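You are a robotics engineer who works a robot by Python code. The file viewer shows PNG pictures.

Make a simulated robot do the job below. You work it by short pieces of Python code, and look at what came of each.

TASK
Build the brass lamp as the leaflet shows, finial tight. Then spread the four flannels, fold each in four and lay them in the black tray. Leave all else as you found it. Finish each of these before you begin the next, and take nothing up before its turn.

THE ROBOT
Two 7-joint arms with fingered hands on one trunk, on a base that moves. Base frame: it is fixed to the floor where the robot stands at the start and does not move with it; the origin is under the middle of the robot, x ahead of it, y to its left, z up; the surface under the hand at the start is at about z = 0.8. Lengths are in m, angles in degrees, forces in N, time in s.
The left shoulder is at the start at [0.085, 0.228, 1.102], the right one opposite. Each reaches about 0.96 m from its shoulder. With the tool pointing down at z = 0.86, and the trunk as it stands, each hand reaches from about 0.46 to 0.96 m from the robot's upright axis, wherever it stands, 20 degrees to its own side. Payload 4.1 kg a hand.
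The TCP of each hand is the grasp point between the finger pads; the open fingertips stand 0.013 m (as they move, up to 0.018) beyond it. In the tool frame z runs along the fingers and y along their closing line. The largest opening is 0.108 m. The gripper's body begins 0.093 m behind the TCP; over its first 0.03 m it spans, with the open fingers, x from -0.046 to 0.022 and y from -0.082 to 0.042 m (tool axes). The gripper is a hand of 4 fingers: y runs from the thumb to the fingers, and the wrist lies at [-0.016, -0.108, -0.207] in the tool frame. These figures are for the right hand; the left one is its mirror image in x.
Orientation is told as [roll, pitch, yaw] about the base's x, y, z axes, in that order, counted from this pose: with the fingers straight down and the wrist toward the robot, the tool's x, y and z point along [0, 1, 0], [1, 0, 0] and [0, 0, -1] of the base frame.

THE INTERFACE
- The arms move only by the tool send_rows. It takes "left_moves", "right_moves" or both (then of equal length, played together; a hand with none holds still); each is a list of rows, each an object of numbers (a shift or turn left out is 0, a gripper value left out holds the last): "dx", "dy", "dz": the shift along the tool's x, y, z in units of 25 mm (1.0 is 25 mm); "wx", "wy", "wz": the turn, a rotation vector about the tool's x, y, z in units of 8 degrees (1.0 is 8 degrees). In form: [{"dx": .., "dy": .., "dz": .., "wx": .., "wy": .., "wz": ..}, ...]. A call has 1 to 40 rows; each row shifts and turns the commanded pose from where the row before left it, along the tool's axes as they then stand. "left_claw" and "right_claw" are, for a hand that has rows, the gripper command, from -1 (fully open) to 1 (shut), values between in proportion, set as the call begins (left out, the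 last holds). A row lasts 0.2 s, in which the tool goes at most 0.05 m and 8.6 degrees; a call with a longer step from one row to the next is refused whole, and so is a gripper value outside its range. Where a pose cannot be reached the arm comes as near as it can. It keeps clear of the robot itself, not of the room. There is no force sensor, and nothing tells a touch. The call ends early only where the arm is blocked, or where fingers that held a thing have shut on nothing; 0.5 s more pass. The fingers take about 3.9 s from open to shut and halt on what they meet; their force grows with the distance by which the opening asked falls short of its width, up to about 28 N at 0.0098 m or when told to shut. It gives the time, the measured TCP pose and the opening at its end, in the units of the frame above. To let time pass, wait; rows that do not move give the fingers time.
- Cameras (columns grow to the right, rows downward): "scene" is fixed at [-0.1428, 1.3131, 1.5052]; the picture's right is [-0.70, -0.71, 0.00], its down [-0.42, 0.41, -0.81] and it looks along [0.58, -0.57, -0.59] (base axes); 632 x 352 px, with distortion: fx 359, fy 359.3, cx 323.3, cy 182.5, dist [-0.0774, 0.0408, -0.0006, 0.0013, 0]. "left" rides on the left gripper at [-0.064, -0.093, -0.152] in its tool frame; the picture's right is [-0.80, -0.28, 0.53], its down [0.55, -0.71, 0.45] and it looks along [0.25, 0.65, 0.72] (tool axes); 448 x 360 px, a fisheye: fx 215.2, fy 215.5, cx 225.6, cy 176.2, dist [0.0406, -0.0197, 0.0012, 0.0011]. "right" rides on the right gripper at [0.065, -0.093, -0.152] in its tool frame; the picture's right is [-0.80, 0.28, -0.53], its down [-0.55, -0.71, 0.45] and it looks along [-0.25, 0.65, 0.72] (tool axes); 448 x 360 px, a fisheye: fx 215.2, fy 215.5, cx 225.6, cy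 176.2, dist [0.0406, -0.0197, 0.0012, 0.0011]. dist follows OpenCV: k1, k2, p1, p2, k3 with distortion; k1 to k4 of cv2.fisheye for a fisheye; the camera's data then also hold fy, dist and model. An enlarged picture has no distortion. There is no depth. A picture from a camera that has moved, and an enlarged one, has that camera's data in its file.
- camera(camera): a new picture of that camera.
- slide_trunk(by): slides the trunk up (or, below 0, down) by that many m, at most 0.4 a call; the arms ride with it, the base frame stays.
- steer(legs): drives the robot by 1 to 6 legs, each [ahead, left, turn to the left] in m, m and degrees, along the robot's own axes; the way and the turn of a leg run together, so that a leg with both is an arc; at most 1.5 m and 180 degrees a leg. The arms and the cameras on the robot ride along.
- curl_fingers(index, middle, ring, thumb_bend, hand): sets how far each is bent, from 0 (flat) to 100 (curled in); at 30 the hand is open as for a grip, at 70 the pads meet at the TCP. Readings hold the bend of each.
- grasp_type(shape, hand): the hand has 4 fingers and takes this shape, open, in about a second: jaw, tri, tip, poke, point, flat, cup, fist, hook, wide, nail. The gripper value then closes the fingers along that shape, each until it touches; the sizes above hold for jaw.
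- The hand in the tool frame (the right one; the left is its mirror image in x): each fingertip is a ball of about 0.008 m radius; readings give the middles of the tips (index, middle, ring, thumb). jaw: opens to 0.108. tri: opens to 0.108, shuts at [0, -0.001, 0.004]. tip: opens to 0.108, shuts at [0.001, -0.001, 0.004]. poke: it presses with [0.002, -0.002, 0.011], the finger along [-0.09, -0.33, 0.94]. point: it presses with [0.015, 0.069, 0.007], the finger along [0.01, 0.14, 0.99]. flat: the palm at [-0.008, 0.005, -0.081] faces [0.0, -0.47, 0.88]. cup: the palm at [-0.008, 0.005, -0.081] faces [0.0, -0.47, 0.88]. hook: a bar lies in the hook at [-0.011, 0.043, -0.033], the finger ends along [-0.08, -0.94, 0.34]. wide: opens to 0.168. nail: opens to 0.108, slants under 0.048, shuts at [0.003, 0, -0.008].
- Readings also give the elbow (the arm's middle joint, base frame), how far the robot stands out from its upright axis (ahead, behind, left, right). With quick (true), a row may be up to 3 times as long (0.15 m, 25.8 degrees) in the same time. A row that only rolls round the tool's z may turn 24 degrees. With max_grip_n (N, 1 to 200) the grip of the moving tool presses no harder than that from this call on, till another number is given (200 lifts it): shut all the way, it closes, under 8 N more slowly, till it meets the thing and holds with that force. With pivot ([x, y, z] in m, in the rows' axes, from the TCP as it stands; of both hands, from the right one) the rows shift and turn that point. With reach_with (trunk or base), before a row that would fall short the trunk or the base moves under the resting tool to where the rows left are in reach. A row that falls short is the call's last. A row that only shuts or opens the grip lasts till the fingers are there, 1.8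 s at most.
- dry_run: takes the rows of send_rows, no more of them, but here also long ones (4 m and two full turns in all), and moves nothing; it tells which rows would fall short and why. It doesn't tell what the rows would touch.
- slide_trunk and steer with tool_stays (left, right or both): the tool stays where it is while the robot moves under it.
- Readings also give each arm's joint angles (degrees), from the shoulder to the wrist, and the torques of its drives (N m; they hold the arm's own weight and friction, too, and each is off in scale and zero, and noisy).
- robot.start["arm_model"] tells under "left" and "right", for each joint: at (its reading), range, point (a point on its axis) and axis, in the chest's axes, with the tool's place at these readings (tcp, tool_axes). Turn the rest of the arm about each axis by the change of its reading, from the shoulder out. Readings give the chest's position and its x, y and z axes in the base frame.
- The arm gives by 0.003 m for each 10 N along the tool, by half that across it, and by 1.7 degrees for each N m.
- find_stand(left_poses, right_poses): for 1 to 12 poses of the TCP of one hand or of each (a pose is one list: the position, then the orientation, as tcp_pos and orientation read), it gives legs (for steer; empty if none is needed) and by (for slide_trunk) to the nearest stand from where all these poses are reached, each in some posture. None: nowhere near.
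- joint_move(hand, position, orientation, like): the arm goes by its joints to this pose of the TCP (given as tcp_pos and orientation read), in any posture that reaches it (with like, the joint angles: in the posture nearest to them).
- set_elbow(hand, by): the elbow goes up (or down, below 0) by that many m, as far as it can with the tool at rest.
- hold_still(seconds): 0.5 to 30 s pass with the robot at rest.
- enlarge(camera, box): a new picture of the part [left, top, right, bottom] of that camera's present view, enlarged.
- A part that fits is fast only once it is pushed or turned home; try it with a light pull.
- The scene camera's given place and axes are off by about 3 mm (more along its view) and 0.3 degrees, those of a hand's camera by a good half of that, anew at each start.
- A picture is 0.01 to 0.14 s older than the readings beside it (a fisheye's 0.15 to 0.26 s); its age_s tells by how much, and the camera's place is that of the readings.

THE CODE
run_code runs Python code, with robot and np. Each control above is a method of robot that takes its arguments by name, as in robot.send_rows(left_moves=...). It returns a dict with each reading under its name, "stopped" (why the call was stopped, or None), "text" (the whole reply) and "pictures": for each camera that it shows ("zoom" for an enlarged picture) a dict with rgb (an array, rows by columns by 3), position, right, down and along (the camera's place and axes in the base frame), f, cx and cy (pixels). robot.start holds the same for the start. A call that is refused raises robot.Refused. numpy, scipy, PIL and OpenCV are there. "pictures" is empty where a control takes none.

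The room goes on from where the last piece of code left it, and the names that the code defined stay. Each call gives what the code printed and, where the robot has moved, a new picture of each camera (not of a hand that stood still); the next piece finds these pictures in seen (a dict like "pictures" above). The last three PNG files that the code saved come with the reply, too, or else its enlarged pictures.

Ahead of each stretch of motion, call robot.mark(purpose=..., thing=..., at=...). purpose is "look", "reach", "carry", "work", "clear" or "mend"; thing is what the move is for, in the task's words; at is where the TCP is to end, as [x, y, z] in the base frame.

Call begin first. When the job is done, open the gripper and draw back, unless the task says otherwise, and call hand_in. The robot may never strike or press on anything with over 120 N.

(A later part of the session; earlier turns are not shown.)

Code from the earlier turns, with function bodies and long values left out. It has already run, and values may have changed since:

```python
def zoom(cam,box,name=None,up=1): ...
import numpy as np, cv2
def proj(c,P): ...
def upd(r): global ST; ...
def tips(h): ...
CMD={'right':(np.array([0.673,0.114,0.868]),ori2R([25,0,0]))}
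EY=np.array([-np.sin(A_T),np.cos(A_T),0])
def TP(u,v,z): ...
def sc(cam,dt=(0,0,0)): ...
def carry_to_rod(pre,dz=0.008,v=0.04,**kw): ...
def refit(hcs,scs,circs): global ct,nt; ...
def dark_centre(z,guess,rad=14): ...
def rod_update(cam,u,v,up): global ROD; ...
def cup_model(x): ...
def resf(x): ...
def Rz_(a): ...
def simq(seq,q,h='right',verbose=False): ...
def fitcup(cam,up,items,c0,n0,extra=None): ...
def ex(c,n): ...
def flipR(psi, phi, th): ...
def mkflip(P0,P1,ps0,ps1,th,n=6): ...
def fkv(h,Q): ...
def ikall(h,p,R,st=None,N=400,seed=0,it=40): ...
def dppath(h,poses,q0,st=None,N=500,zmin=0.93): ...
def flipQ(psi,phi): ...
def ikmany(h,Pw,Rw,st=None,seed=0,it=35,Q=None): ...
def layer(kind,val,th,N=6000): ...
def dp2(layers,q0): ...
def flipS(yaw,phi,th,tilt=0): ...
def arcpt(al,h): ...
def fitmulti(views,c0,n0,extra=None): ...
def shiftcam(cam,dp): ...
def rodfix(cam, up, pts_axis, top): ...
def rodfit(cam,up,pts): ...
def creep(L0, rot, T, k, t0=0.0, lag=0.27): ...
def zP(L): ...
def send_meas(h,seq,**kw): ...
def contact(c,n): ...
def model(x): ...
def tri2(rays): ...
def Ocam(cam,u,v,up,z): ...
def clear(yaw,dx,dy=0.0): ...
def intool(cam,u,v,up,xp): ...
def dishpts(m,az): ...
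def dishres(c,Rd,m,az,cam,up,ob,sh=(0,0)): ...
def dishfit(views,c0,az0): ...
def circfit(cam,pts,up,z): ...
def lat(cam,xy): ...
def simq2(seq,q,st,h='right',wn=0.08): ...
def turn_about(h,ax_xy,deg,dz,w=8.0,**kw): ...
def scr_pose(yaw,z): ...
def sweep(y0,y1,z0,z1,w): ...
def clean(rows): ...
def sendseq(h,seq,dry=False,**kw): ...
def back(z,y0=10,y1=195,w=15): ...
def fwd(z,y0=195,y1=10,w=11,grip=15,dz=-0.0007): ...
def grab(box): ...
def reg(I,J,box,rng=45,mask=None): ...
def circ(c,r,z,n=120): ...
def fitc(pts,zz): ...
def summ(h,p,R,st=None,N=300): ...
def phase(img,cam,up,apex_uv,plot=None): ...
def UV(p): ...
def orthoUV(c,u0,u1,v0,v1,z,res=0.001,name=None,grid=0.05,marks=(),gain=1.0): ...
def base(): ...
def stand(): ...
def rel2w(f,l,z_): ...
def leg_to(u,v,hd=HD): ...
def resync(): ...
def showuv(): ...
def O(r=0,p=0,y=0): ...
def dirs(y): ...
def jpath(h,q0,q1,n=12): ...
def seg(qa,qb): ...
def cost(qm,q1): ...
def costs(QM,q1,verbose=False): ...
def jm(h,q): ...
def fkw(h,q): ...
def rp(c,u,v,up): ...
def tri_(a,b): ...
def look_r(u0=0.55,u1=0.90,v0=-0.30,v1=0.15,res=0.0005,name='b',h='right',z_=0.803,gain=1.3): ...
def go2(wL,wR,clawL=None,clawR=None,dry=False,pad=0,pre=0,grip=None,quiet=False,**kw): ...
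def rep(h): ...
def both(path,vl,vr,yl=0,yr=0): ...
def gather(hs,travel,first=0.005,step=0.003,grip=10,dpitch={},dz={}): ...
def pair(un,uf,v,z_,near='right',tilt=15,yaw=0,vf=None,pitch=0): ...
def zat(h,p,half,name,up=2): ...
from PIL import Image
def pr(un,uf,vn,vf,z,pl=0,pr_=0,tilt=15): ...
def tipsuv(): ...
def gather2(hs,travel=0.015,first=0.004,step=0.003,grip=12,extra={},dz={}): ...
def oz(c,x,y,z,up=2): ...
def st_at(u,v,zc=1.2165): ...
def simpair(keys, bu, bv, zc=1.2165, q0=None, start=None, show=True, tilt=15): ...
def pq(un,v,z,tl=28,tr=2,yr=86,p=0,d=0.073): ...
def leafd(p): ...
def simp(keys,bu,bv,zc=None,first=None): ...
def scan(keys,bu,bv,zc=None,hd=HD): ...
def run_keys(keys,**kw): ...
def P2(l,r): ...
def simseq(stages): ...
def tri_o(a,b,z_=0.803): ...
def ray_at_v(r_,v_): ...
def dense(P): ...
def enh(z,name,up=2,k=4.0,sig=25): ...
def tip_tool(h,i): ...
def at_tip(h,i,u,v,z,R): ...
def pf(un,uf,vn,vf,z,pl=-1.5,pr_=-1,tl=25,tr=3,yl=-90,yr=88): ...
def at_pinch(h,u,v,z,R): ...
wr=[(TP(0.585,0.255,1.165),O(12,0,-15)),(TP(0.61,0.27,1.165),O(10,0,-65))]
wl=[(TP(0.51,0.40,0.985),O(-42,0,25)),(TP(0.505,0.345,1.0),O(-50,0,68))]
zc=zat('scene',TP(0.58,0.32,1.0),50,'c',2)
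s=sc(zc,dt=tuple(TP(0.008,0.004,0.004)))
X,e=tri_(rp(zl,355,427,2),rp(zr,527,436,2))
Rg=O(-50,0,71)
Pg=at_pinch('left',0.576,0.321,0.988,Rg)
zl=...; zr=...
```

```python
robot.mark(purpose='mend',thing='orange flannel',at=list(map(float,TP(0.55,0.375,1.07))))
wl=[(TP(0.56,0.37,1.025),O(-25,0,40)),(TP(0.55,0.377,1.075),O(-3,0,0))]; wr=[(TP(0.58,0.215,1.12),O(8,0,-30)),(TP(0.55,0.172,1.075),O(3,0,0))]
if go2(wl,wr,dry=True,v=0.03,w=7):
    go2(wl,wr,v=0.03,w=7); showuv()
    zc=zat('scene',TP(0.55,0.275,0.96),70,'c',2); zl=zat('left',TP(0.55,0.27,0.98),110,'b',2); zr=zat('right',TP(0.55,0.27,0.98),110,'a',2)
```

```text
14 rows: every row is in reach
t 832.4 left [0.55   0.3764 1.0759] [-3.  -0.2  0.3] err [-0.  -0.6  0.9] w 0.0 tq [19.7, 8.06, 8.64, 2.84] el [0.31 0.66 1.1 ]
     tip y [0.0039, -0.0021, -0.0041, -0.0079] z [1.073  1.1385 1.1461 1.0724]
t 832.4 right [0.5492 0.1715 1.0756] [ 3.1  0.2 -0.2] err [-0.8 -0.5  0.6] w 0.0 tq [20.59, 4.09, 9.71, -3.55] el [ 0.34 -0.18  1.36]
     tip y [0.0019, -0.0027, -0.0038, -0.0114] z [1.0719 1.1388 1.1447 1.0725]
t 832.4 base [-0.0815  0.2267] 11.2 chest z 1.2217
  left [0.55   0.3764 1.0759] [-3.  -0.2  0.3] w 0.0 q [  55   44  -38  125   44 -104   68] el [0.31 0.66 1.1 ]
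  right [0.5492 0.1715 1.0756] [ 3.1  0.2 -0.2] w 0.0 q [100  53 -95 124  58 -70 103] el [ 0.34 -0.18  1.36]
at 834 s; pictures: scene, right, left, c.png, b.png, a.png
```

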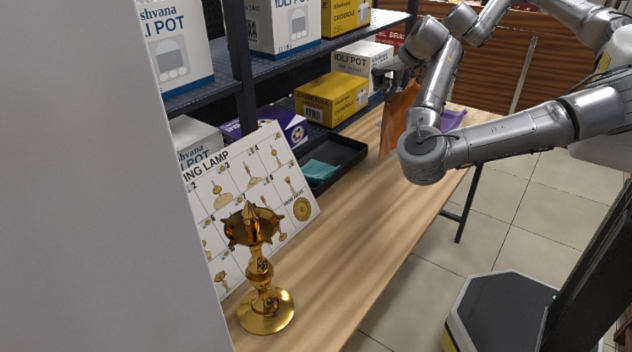

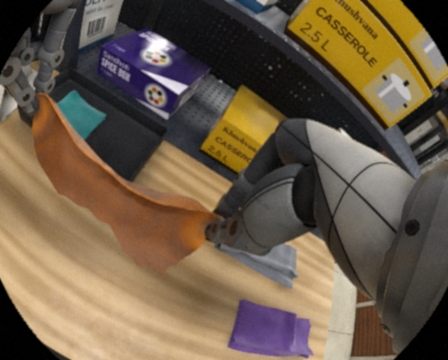

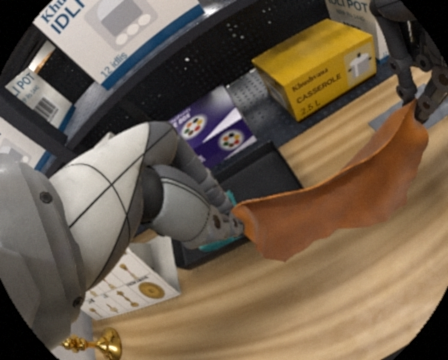

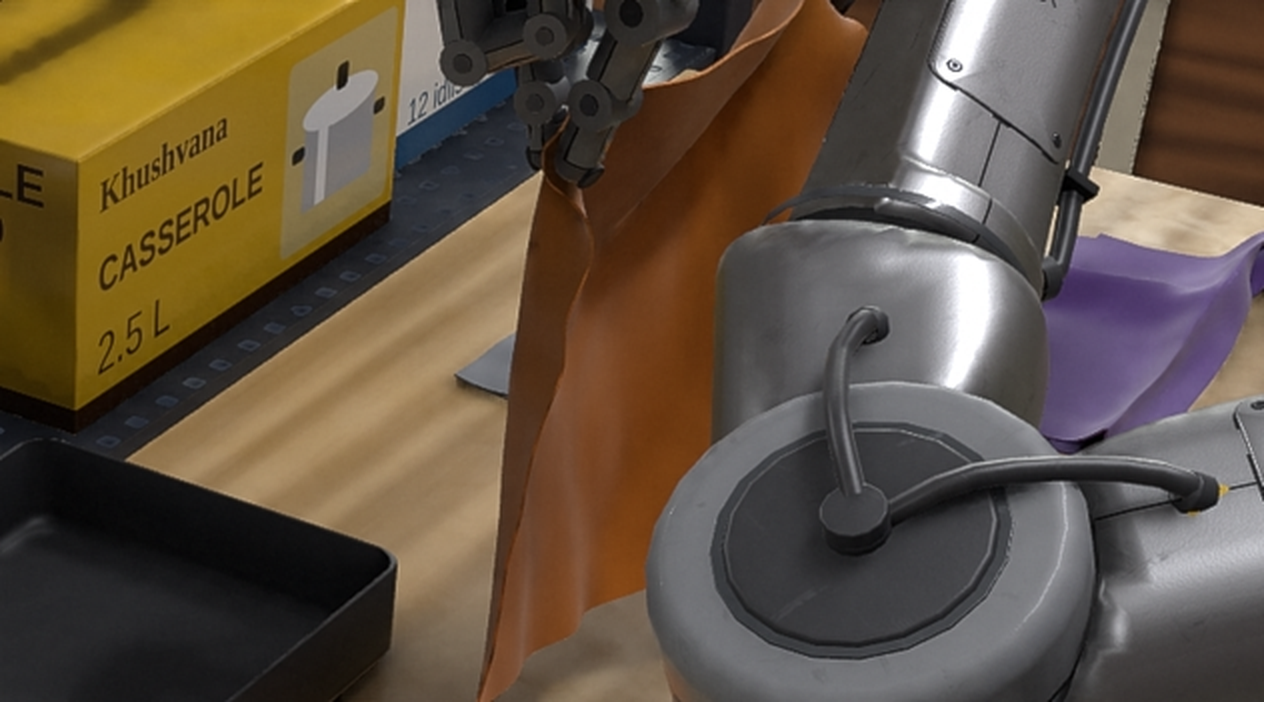

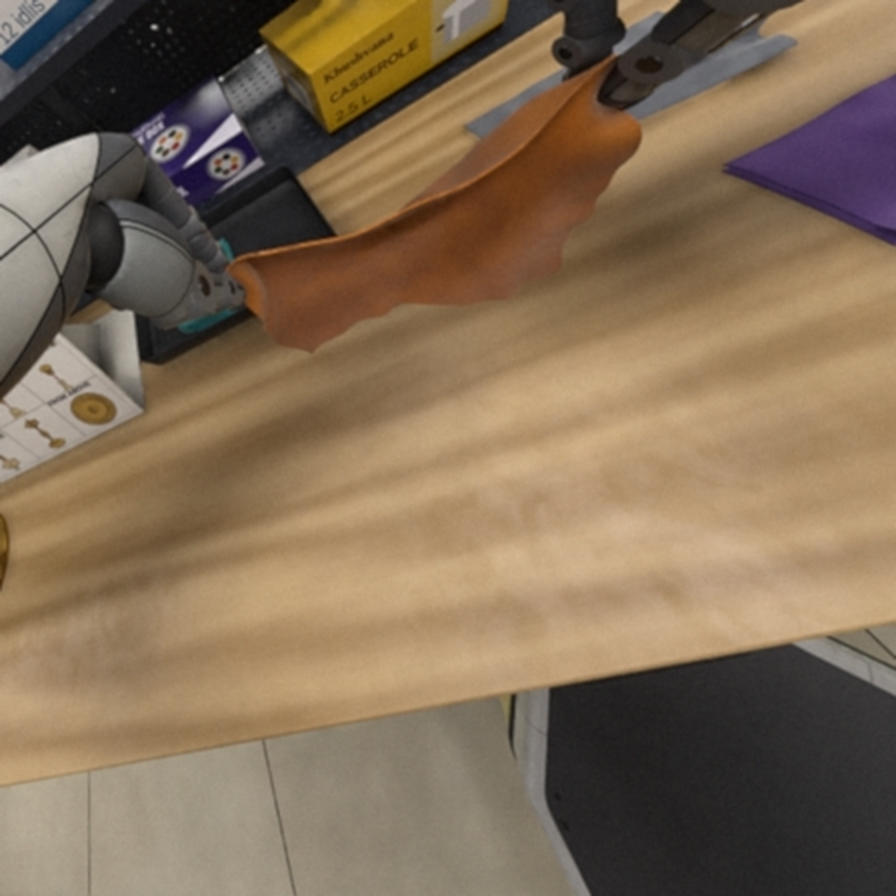

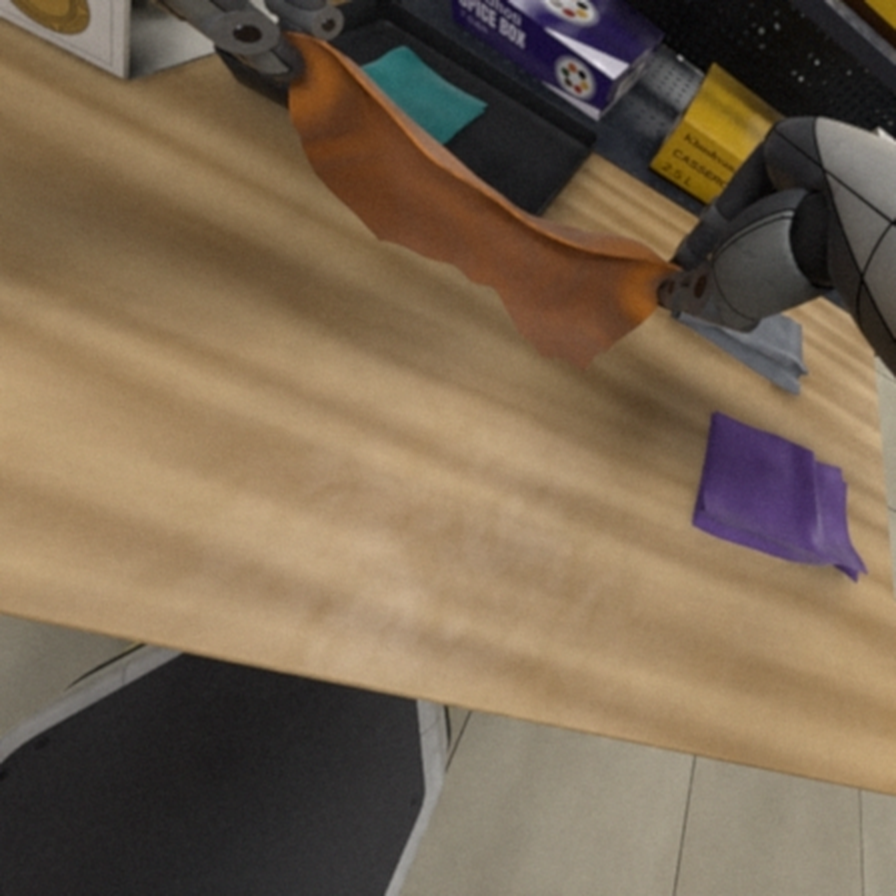

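```python
def two(u,z,vc=0.195,d=0.226,p=0,r=3): return P2((u,vc+d/2,z,-r,p,0),(u,vc-d/2,z,r,p,0))
robot.mark(purpose='work',thing='orange flannel',at=list(map(float,TP(0.60,0.308,0.925))))
keys=[two(0.50,1.075,0.225,0.218),two(0.455,1.065),two(0.462,1.038),two(0.50,1.015),two(0.60,0.928)]
if run_keys(keys+[two(0.55,0.905,p=-10),two(0.475,0.825,p=-28)],dry=True,v=0.02,blend=0.015):
    run_keys(keys,v=0.02,blend=0.015)
    look_r(0.42,0.64,0.03,0.36,name='a',h='right',z_=0.803,res=0.0004,gain=1.1)
    look_r(0.42,0.64,0.03,0.36,name='b',h='left',z_=0.803,res=0.0004,gain=1.1)
    zc=zat('scene',TP(0.55,0.2,0.85),50,'c',1.5)
```

```text
27 rows: every row is in reach
t 838.0 left [0.6001 0.3068 0.9278] [-3.   0.  -0.2] err [ 0.1 -1.2 -0.2] w 0.0 tq [21.14, 9.19, 10.21, 2.96] el [0.33 0.63 1.1 ]
     tip y [0.0039, -0.0021, -0.0041, -0.0079] z [0.9248 0.9904 0.998  0.9243]
t 838.0 right [0.5994 0.0817 0.9278] [ 3.   0.2 -0.2] err [-0.6 -0.3 -0.2] w 0.0 tq [20.84, 6.83, 9.36, -2.69] el [ 0.33 -0.22  1.26]
     tip y [0.0019, -0.0027, -0.0038, -0.0114] z [0.9241 0.9911 0.9969 0.9247]
at 838 s; pictures: scene, right, left, a.png, b.png, c.png
```

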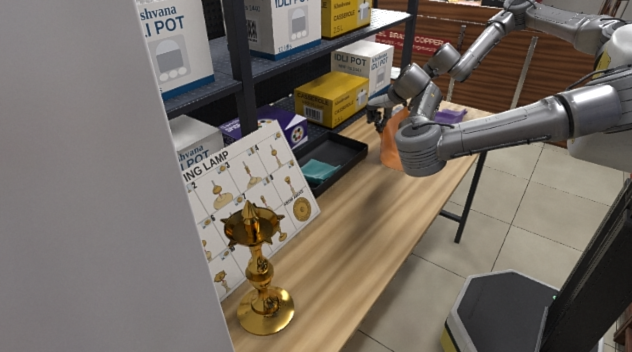

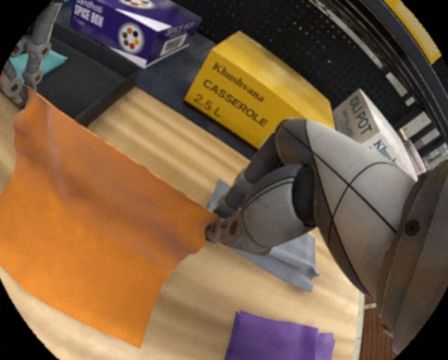

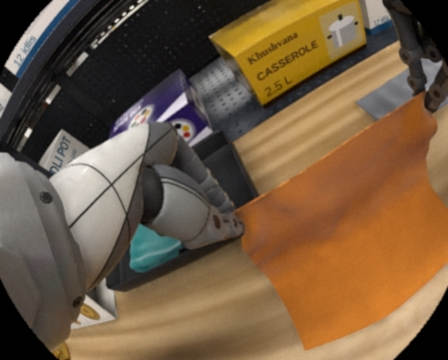

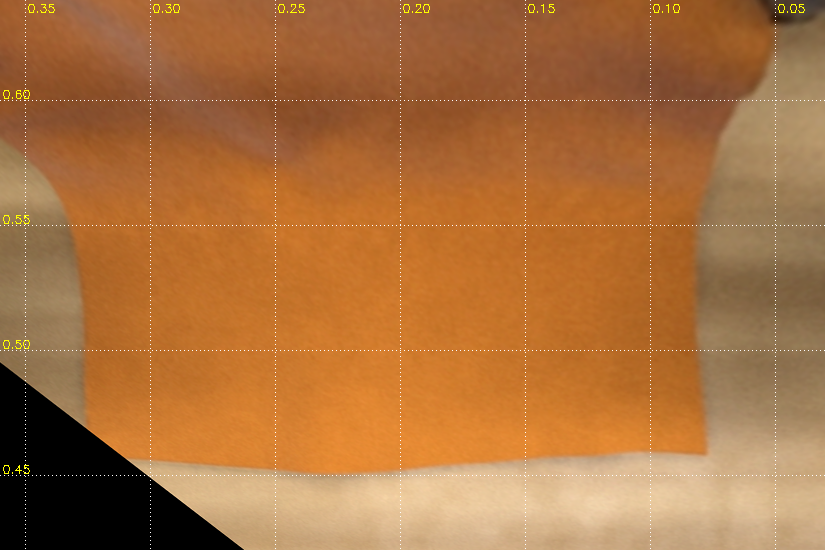

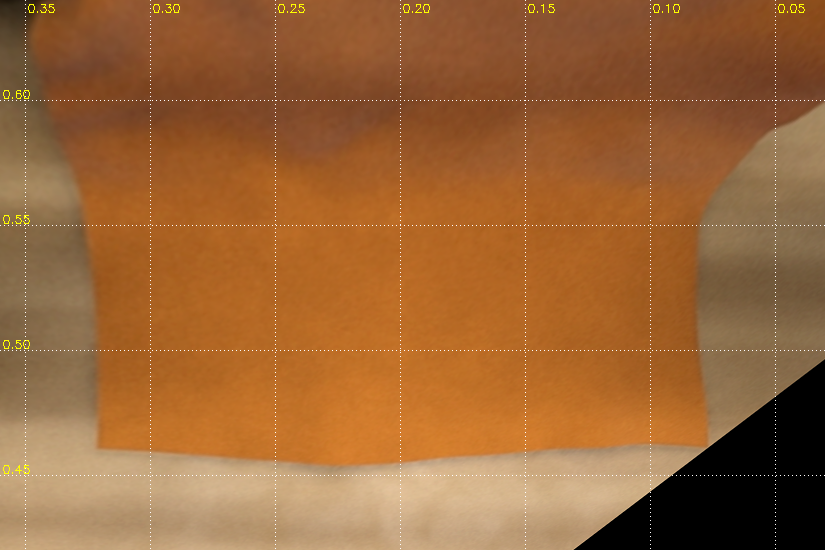

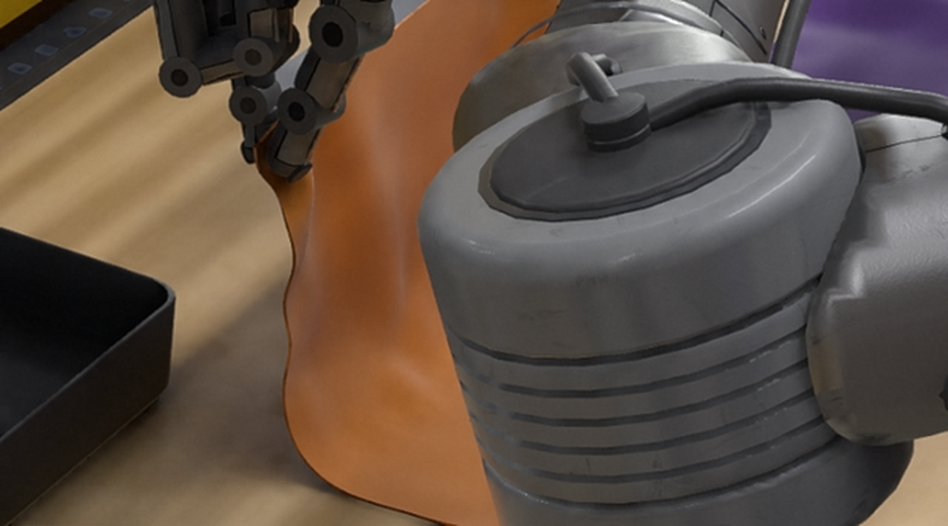

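```python
showuv()
z=zoom('scene',[250,110,470,260],'a.png') if False else None
```

```text
t 838.0 base [-0.0815  0.2267] 11.2 chest z 1.2222
  left [0.6001 0.3068 0.9278] [-3.   0.  -0.2] w 0.0 q [ 59  40 -66 109  34 -80  79] el [0.33 0.63 1.1 ]
  right [0.5994 0.0817 0.9278] [ 3.   0.2 -0.2] w 0.0 q [  84   55 -102  113   40  -56  100] el [ 0.33 -0.22  1.26]
at 838 s; pictures: none, as the robot has not moved
```

```python
for h in ['scene','left','right']:
    c=robot.camera(camera=h)['pictures'][h]
    Image.fromarray(c['rgb']).resize((c['rgb'].shape[1]*2,c['rgb'].shape[0]*2),Image.LANCZOS).save(h+'_n.png')
```

```text
at 838 s; pictures: scene_n.png, left_n.png, right_n.png
```

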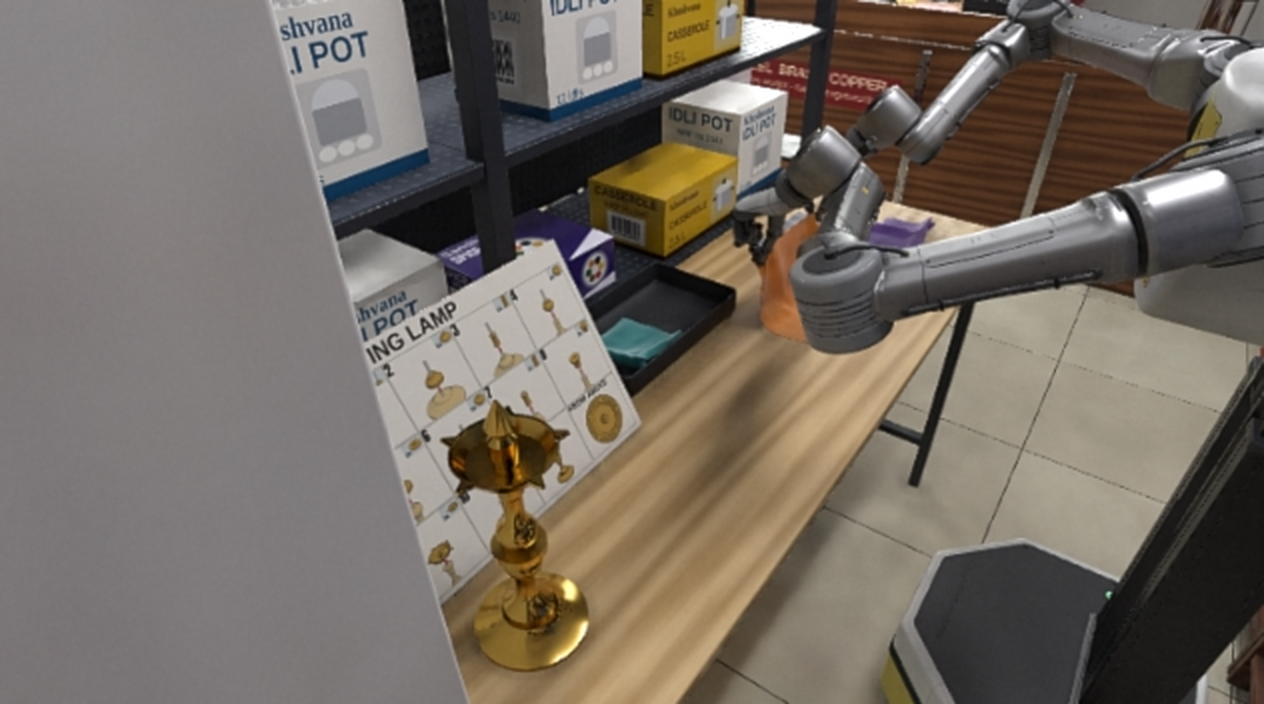

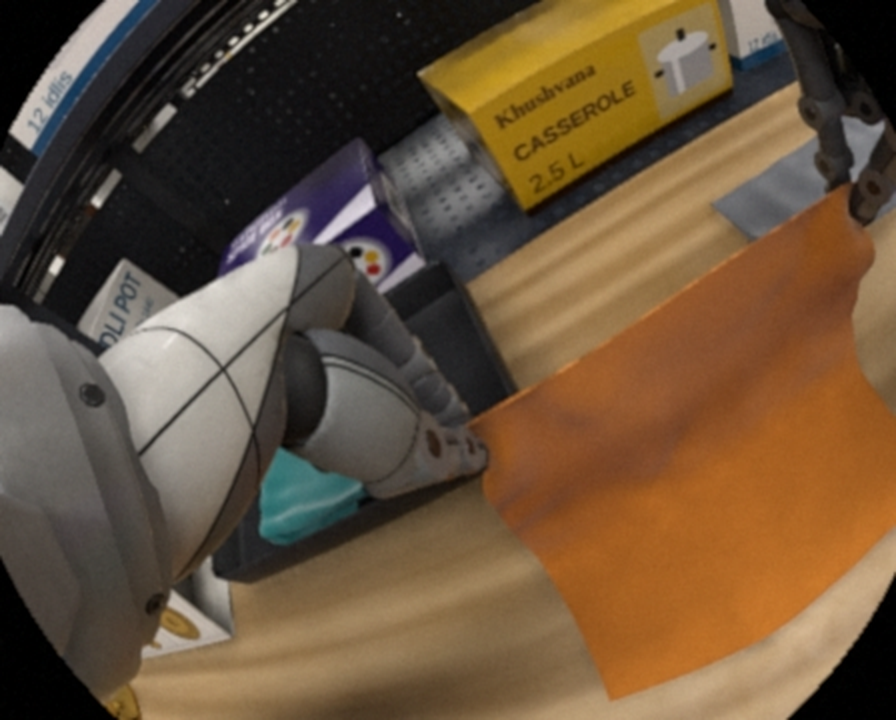

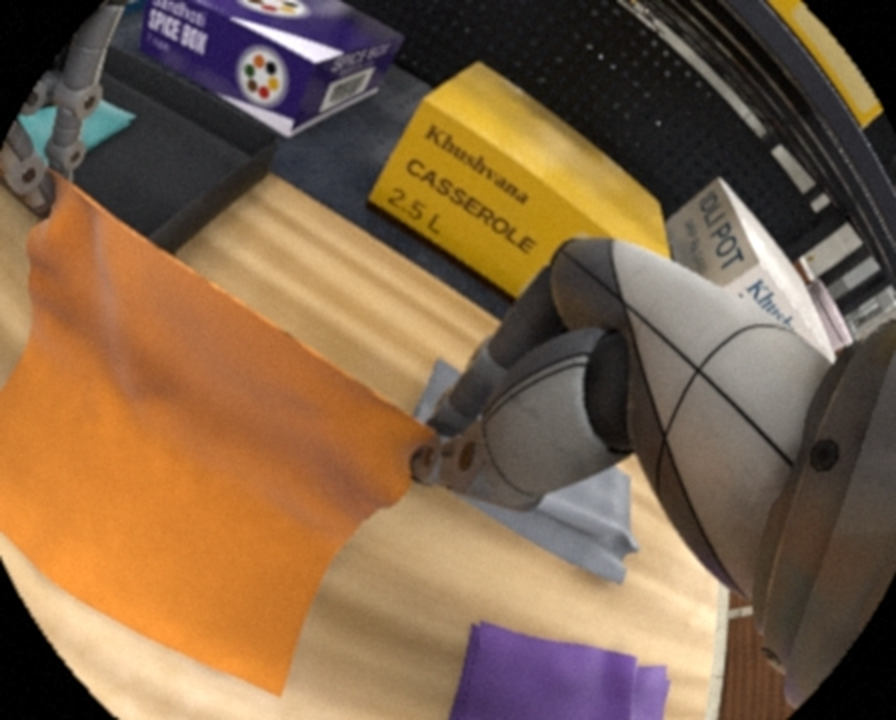

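```python
keys=[two(0.555,0.908,vc=0.199,p=-10), two(0.505,0.868,vc=0.199,p=-20), two(0.478,0.834,vc=0.199,p=-27)]
if run_keys(keys,v=0.02,blend=0.015,dry=True):
    robot.mark(purpose='work',thing='orange flannel',at=list(map(float,keys[-1][0][0])))
    run_keys(keys,v=0.02,blend=0.015)
    showuv()
    zl=look_r(0.40,0.66,0.04,0.36,0.0005,'a','left')
    zr=look_r(0.40,0.66,0.04,0.36,0.0005,'b','right')
```

```text
9 rows: every row is in reach
t 840.7 left [0.4784 0.3108 0.8342] [ -3.  -26.6   0.2] err [ 0.4 -1.2  0.2] w 0.0 tq [14.15, 7.3, 7.9, 6.38] el [0.22 0.67 0.98]
     tip y [0.0029, -0.0021, -0.0041, -0.0079] z [0.8314 0.8893 0.8951 0.8275]
t 840.7 right [0.4773 0.0861 0.8341] [  3.2 -26.9  -0.4] err [-0.7  0.1  0.1] w 0.0 tq [15.72, 6.86, 7.03, 2.54] el [ 0.29 -0.25  1.11]
     tip y [0.0019, -0.0027, -0.0038, -0.0114] z [0.8316 0.8892 0.8939 0.8262]
t 840.7 base [-0.0815  0.2267] 11.2 chest z 1.2212
  left [0.4784 0.3108 0.8342] [ -3.  -26.6   0.2] w 0.0 q [ 36  40 -82 119 -24 -82  98] el [0.22 0.67 0.98]
  right [0.4773 0.0861 0.8341] [  3.2 -26.9  -0.4] w 0.0 q [  58   51 -110  123  -21  -83  124] el [ 0.29 -0.25  1.11]
at 841 s; pictures: scene, right, left, a.png, b.png
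```

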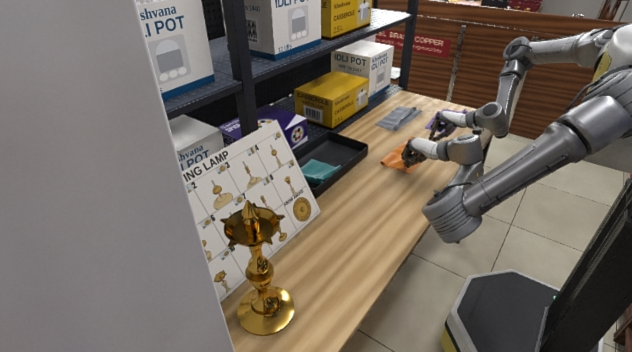

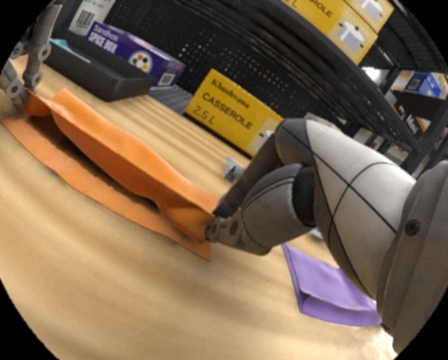

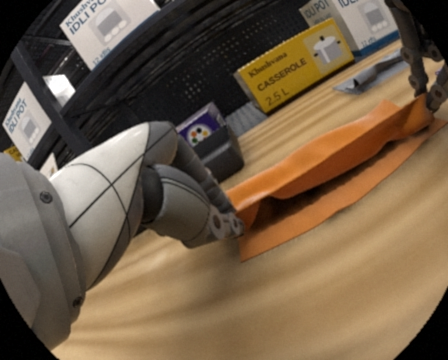

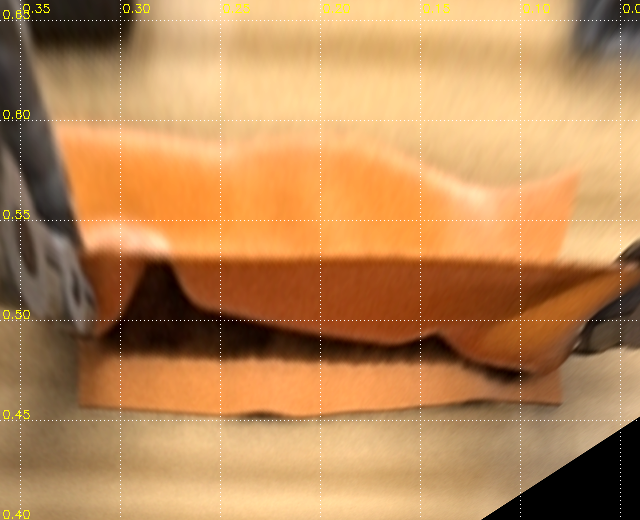

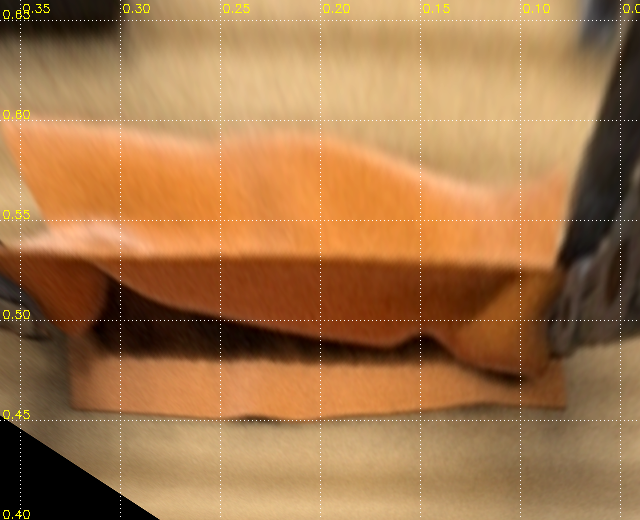

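```python
zoom('left',[200,60,448,290],'a',2); zoom('right',[0,60,248,290],'b',2); zat('scene',TP(0.52,0.2,0.81),45,'c',2)
print(CMD['left'][0], tipsuv())
```

```text
left index [0.4831 0.3081 0.8314] thumb [0.4729 0.309  0.8275]
right index [0.4807 0.0892 0.8316] thumb [0.4686 0.0875 0.8262]
[0.4104 0.3968 0.834 ] None
at 841 s; pictures: a.png, b.png, c.png
```

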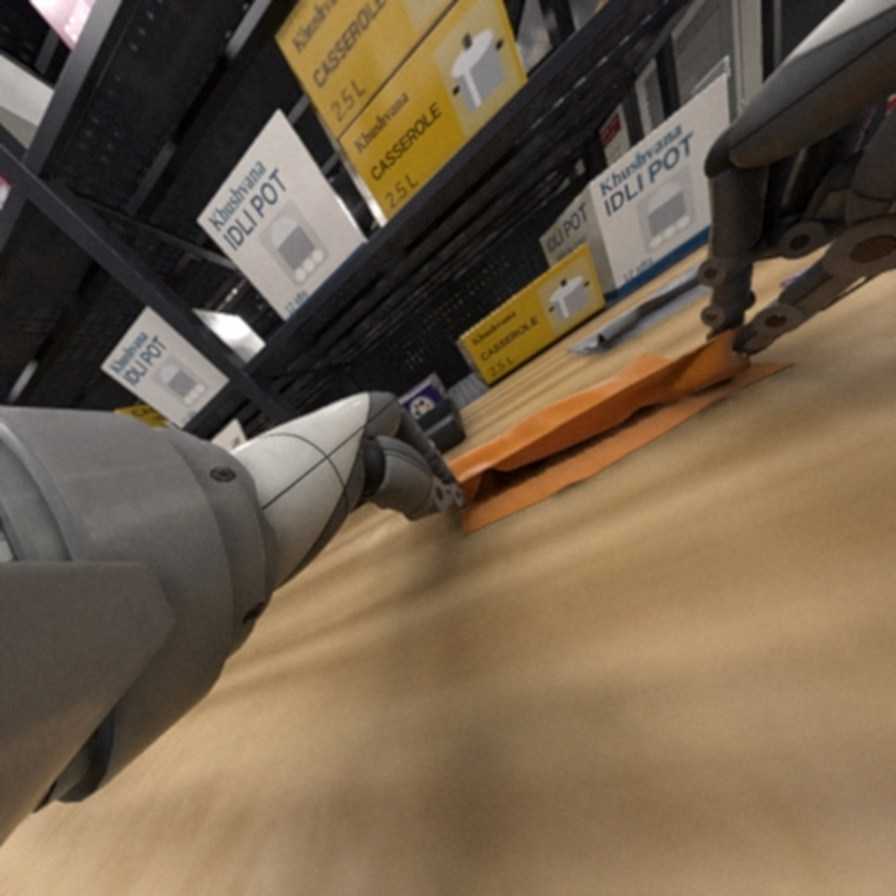

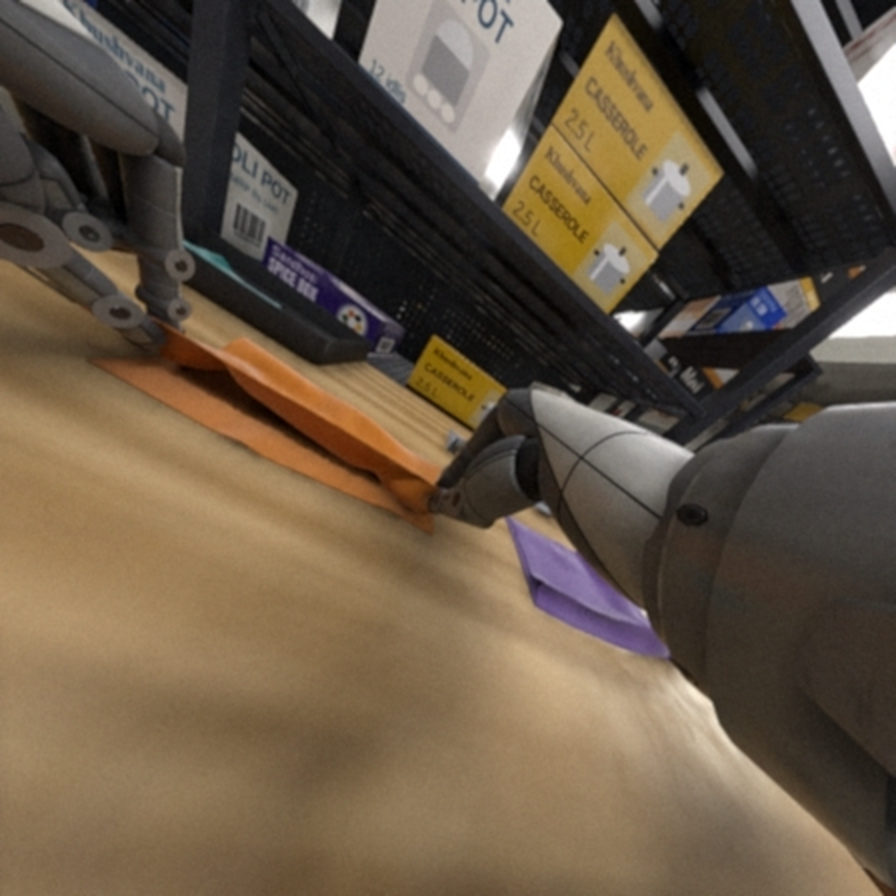

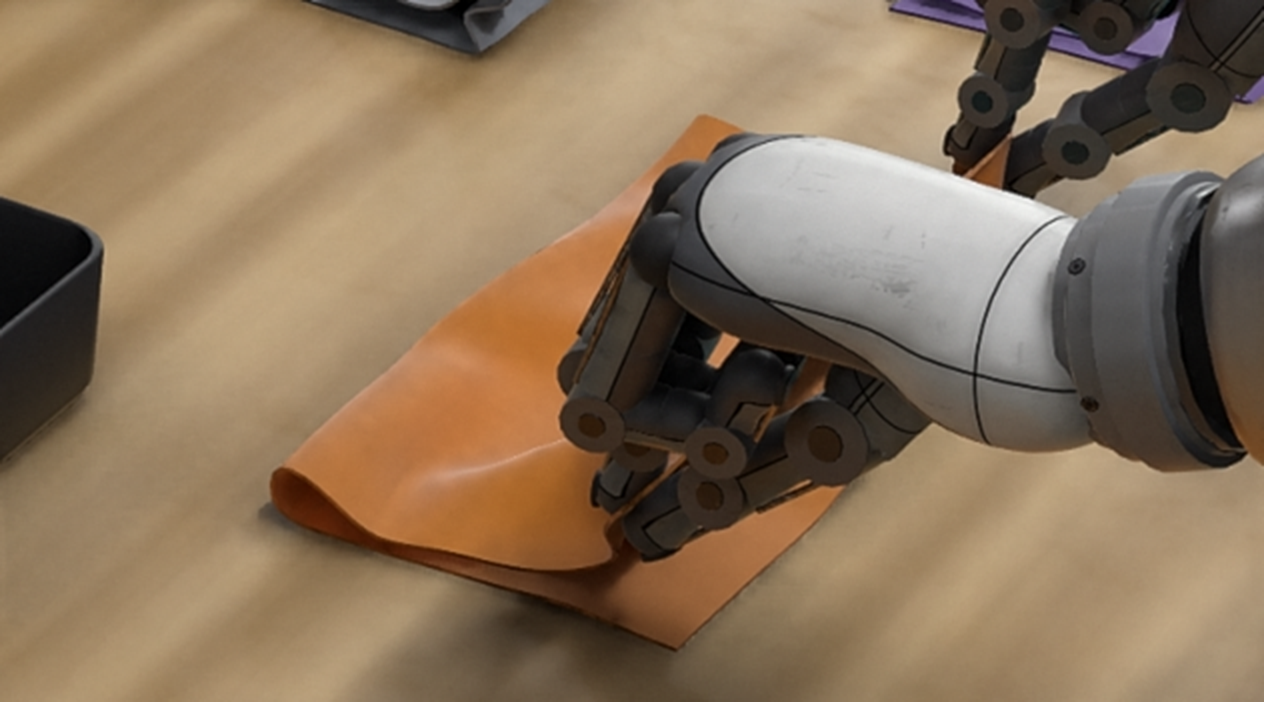

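```python
z=zat('scene',TP(0.52,0.2,0.81),45,None,2)
zc=sc(z,dt=tuple(TP(0.005,0.004,0.004)))
print(z['rgb'].shape)
def on_v(c,x,y,v):
    d=np.array(c['along'])+(x-c['cx'])/c['f']*np.array(c['right'])+(y-c['cy'])/c['f']*np.array(c['down'])
    p=np.array(c['position']); n=np.r_[EY[:2],0]; t=(v-p@n)/(d@n); return UV(p+t*d)
print(oz(zc,678/2,650/2,0.8015))
for x,y in [(678,650),(540,600),(380,548),(290,520),(272,490),(284,468),(320,492),(375,538),(450,555),(560,570),(605,562),(608,530)]:
    print(x,y,np.round(on_v(zc,x/2,y/2,0.322),4))
print([np.round(proj(zc,[p])[0]*2) for p in tips('left')])
```

```text
(351, 632, 3)
[0.607  0.2131 0.8015]
678 650 [0.4549 0.322  0.8133]
540 600 [0.4927 0.322  0.8133]
380 548 [0.5378 0.322  0.8115]
290 520 [0.5638 0.322  0.8101]
272 490 [0.5699 0.322  0.8171]
284 468 [0.5672 0.322  0.8249]
320 492 [0.5563 0.322  0.8216]
375 538 [0.5395 0.322  0.8139]
450 555 [0.5185 0.322  0.8169]
560 570 [0.4887 0.322  0.824 ]
605 562 [0.4773 0.322  0.8308]
608 530 [0.4779 0.322  0.8401]
[array([609., 528.]), array([745., 401.]), array([738., 418.]), array([642., 556.])]
at 841 s; pictures: 1310_zoom.png
```

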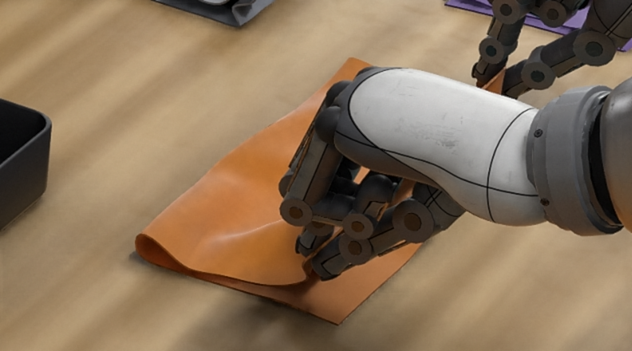

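```python
for x,y in [(700,115),(650,170),(590,220),(520,258),(430,332),(284,468)]:
    print(x,y,oz(zc,x,y,0.819),oz(zc,x,y,0.812))
zl=zat('left',TP(0.53,0.085,0.81),45,'a',2); zr=zat('right',TP(0.53,0.085,0.81),60,'b',2)
```

```text
700 115 [0.5661 0.0716 0.819 ] [0.5708 0.0591 0.812 ]
650 170 [0.5636 0.1105 0.819 ] [0.5683 0.0984 0.812 ]
590 220 [0.5647 0.1471 0.819 ] [0.5694 0.1353 0.812 ]
520 258 [0.571  0.1781 0.819 ] [0.5758 0.1666 0.812 ]
430 332 [0.5726 0.2289 0.819 ] [0.5774 0.2179 0.812 ]
284 468 [0.5714 0.3134 0.819 ] [0.5762 0.3032 0.812 ]
at 841 s; pictures: a.png, b.png
```

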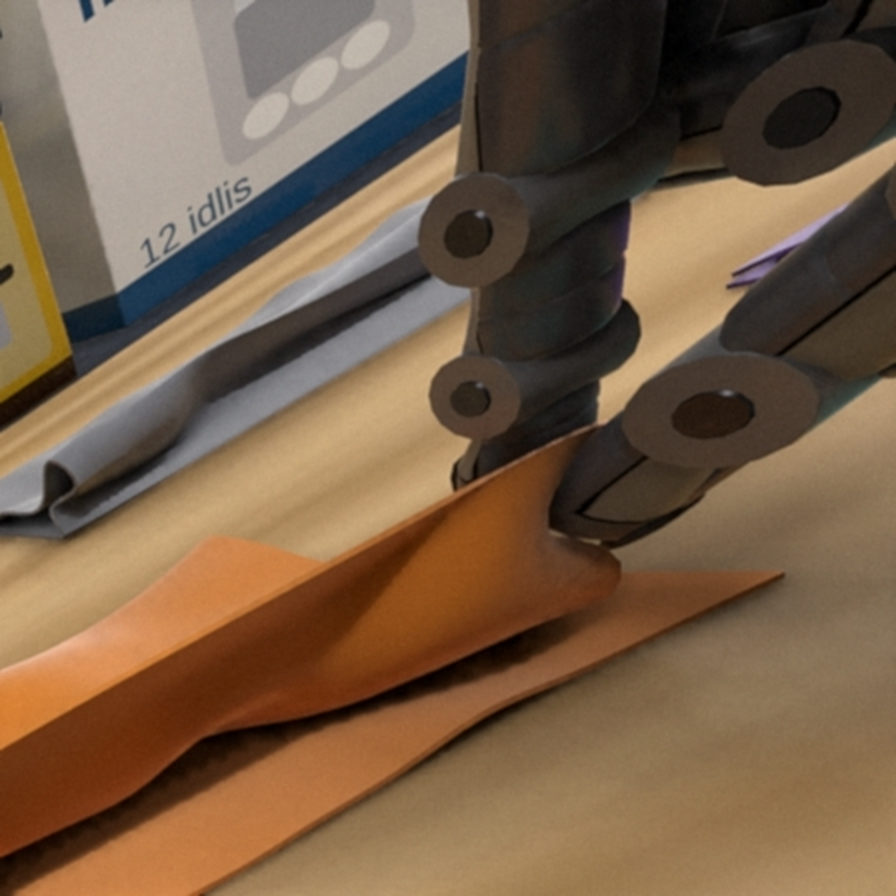

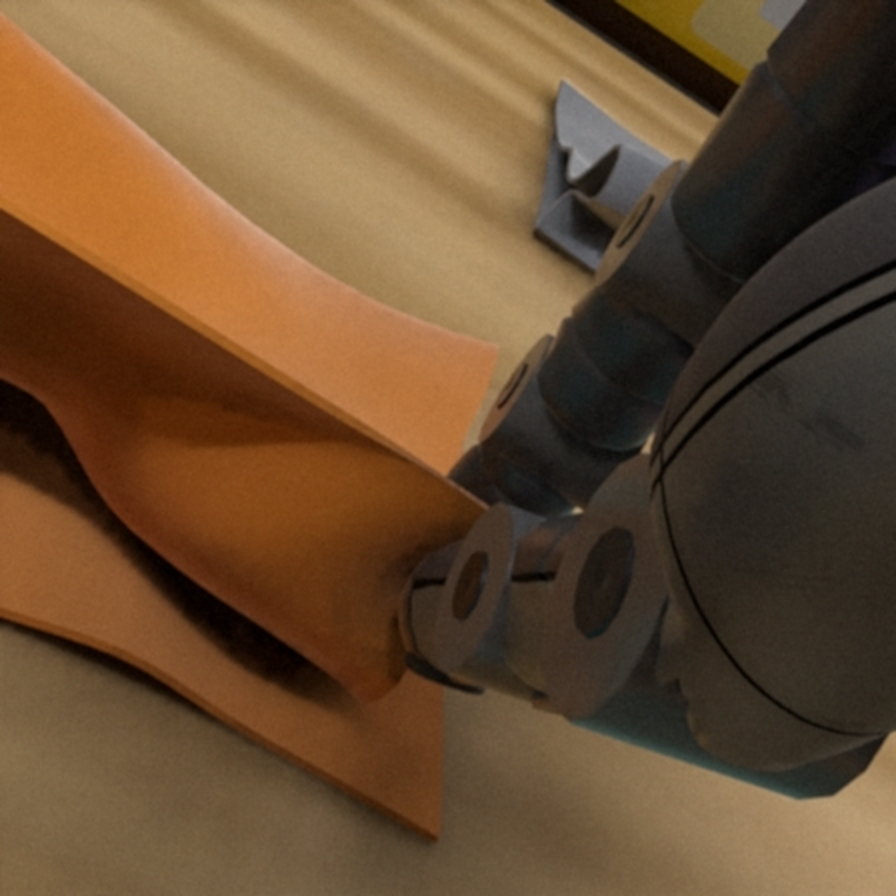

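```python
keys=[two(0.52,0.895,vc=0.199,p=-18), two(0.575,0.922,vc=0.199,p=-7), two(0.622,0.900,vc=0.199,p=0)]
if run_keys(keys,v=0.025,blend=0.015,dry=True):
    robot.mark(purpose='mend',thing='orange flannel',at=list(map(float,keys[-1][0][0])))
    run_keys(keys,v=0.025,blend=0.015)
    showuv()
    zl=look_r(0.40,0.66,0.04,0.36,0.0005,'a','left')
    zr=look_r(0.40,0.66,0.04,0.36,0.0005,'b','right')
    z=zat('scene',TP(0.55,0.2,0.83),45,'c',2)
```

```text
9 rows: every row is in reach
t 843.1 left [0.6224 0.311  0.9015] [-3.1  0.  -0.1] err [ 0.4 -1.   1.5] w 0.0 tq [21.45, 8.79, 9.98, 2.69] el [0.33 0.63 1.09]
     tip y [0.0028, -0.0021, -0.0041, -0.0079] z [0.8978 0.9641 0.9717 0.898 ]
t 843.1 right [0.6216 0.0853 0.9003] [3.2 0.1 0.1] err [-0.4 -0.7  0.3] w 0.0 tq [21.1, 6.58, 9.31, -2.44] el [ 0.34 -0.21  1.24]
     tip y [0.0019, -0.0027, -0.0038, -0.0114] z [0.8966 0.9635 0.9693 0.8972]
t 843.1 base [-0.0815  0.2267] 11.2 chest z 1.2226
  left [0.6224 0.311  0.9015] [-3.1  0.  -0.1] w 0.0 q [ 58  39 -66 103  33 -76  77] el [0.33 0.63 1.09]
  right [0.6216 0.0853 0.9003] [3.2 0.1 0.1] w 0.0 q [  81   52 -103  107   38  -53   99] el [ 0.34 -0.21  1.24]
at 843 s; pictures: scene, right, left, a.png, b.png, c.png
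```

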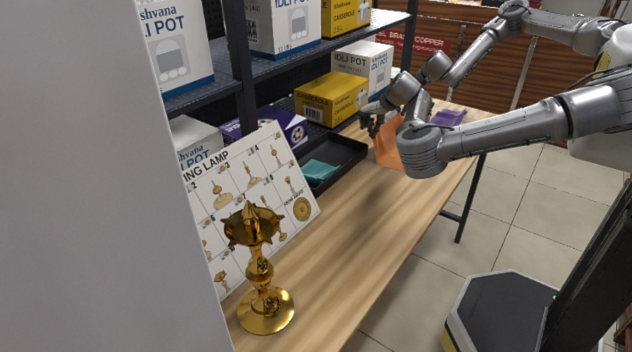

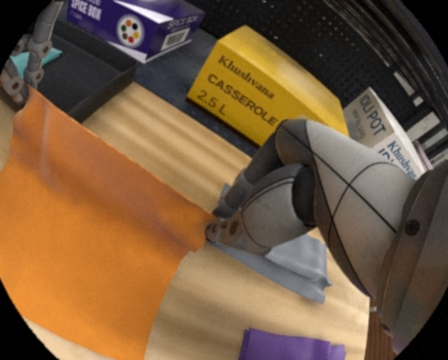

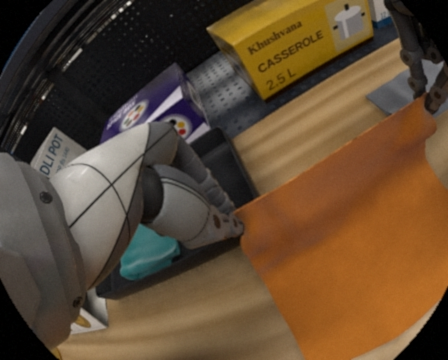

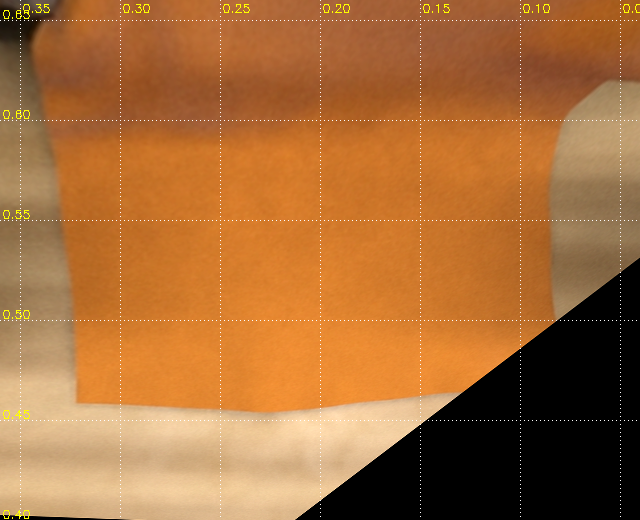

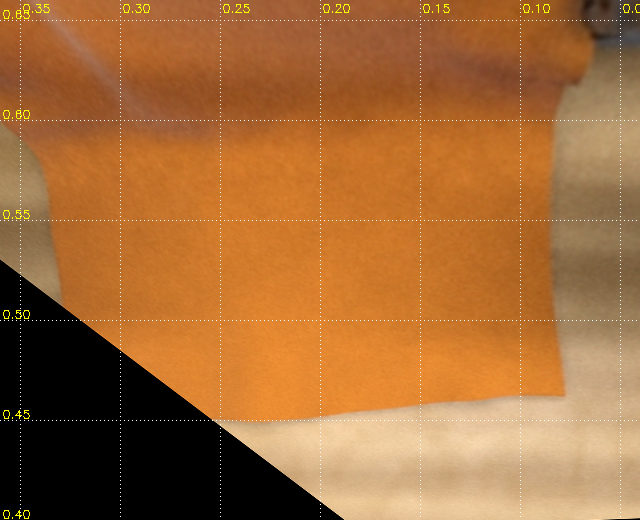

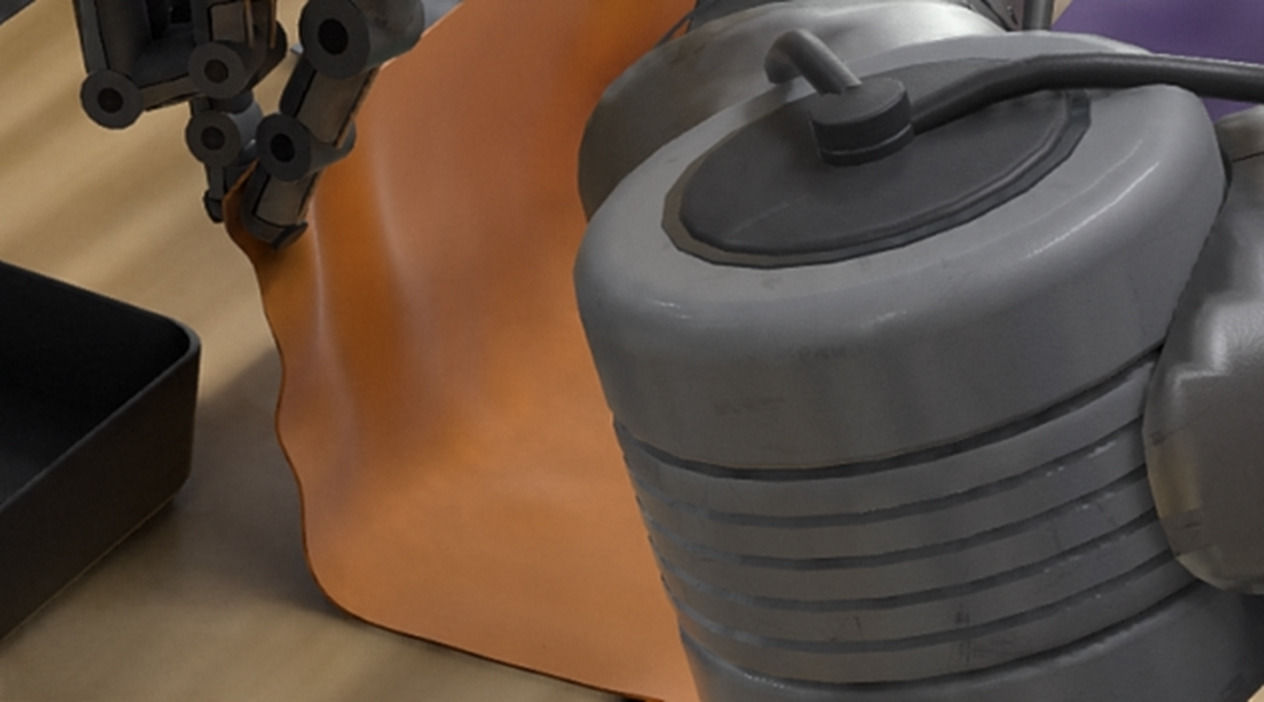

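```python
zc=sc(z,dt=tuple(TP(0.005,0.004,0.004)))
for x,y in [(660,698),(500,660),(380,626),(335,603),(310,560),(300,490),(277,425),(282,360),(255,265),(226,225)]:
    print(x,y,np.round(on_v(zc,x/2,y/2,0.316),4))
keys=[two(0.585,0.903,vc=0.199,p=-5), two(0.545,0.897,vc=0.199,p=-12), two(0.505,0.872,vc=0.199,p=-21), two(0.478,0.840,vc=0.199,p=-28)]
if run_keys(keys,v=0.018,blend=0.012,dry=True):
    robot.mark(purpose='work',thing='orange flannel',at=list(map(float,keys[-1][0][0])))
    run_keys(keys,v=0.018,blend=0.012)
    showuv()
    zl=look_r(0.40,0.66,0.04,0.36,0.0005,'a','left')
    zr=look_r(0.40,0.66,0.04,0.36,0.0005,'b','right')
    z=zat('scene',TP(0.52,0.2,0.81),45,'c',2)
```

```text
660 698 [0.4892 0.316  0.8112]
500 660 [0.5338 0.316  0.8054]
380 626 [0.5685 0.316  0.8025]
335 603 [0.5821 0.316  0.8044]
310 560 [0.5906 0.316  0.8146]
300 490 [0.5956 0.316  0.8344]
277 425 [0.604  0.316  0.8511]
282 360 [0.6044 0.316  0.8704]
255 265 [0.6146 0.316  0.8949]
226 225 [0.6238 0.316  0.9035]
11 rows: every row is in reach
t 846.8 left [0.4788 0.3125 0.84  ] [ -2.7 -27.9   0. ] err [0.8 0.5 0. ] w 0.0 tq [14.41, 7.08, 7.7, 5.98] el [0.22 0.67 0.98]
     tip y [0.0016, -0.0021, -0.0041, -0.0079] z [0.8379 0.8944 0.9003 0.8332]
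t 846.8 right [0.4768 0.0863 0.8405] [  3.2 -28.   -0.2] err [-1.2  0.3  0.5] w 0.0 tq [16.03, 6.72, 6.45, 2.43] el [ 0.29 -0.25  1.11]
     tip y [0.0019, -0.0027, -0.0038, -0.0114] z [0.8381 0.895  0.8996 0.8324]
t 846.8 base [-0.0815  0.2267] 11.2 chest z 1.2209
  left [0.4788 0.3125 0.84  ] [ -2.7 -27.9   0. ] w 0.0 q [ 36  41 -82 119 -25 -82  98] el [0.22 0.67 0.98]
  right [0.4768 0.0863 0.8405] [  3.2 -28.   -0.2] w 0.0 q [  58   52 -110  123  -22  -84  124] el [ 0.29 -0.25  1.11]
at 847 s; pictures: scene, right, left, a.png, b.png, c.png
```

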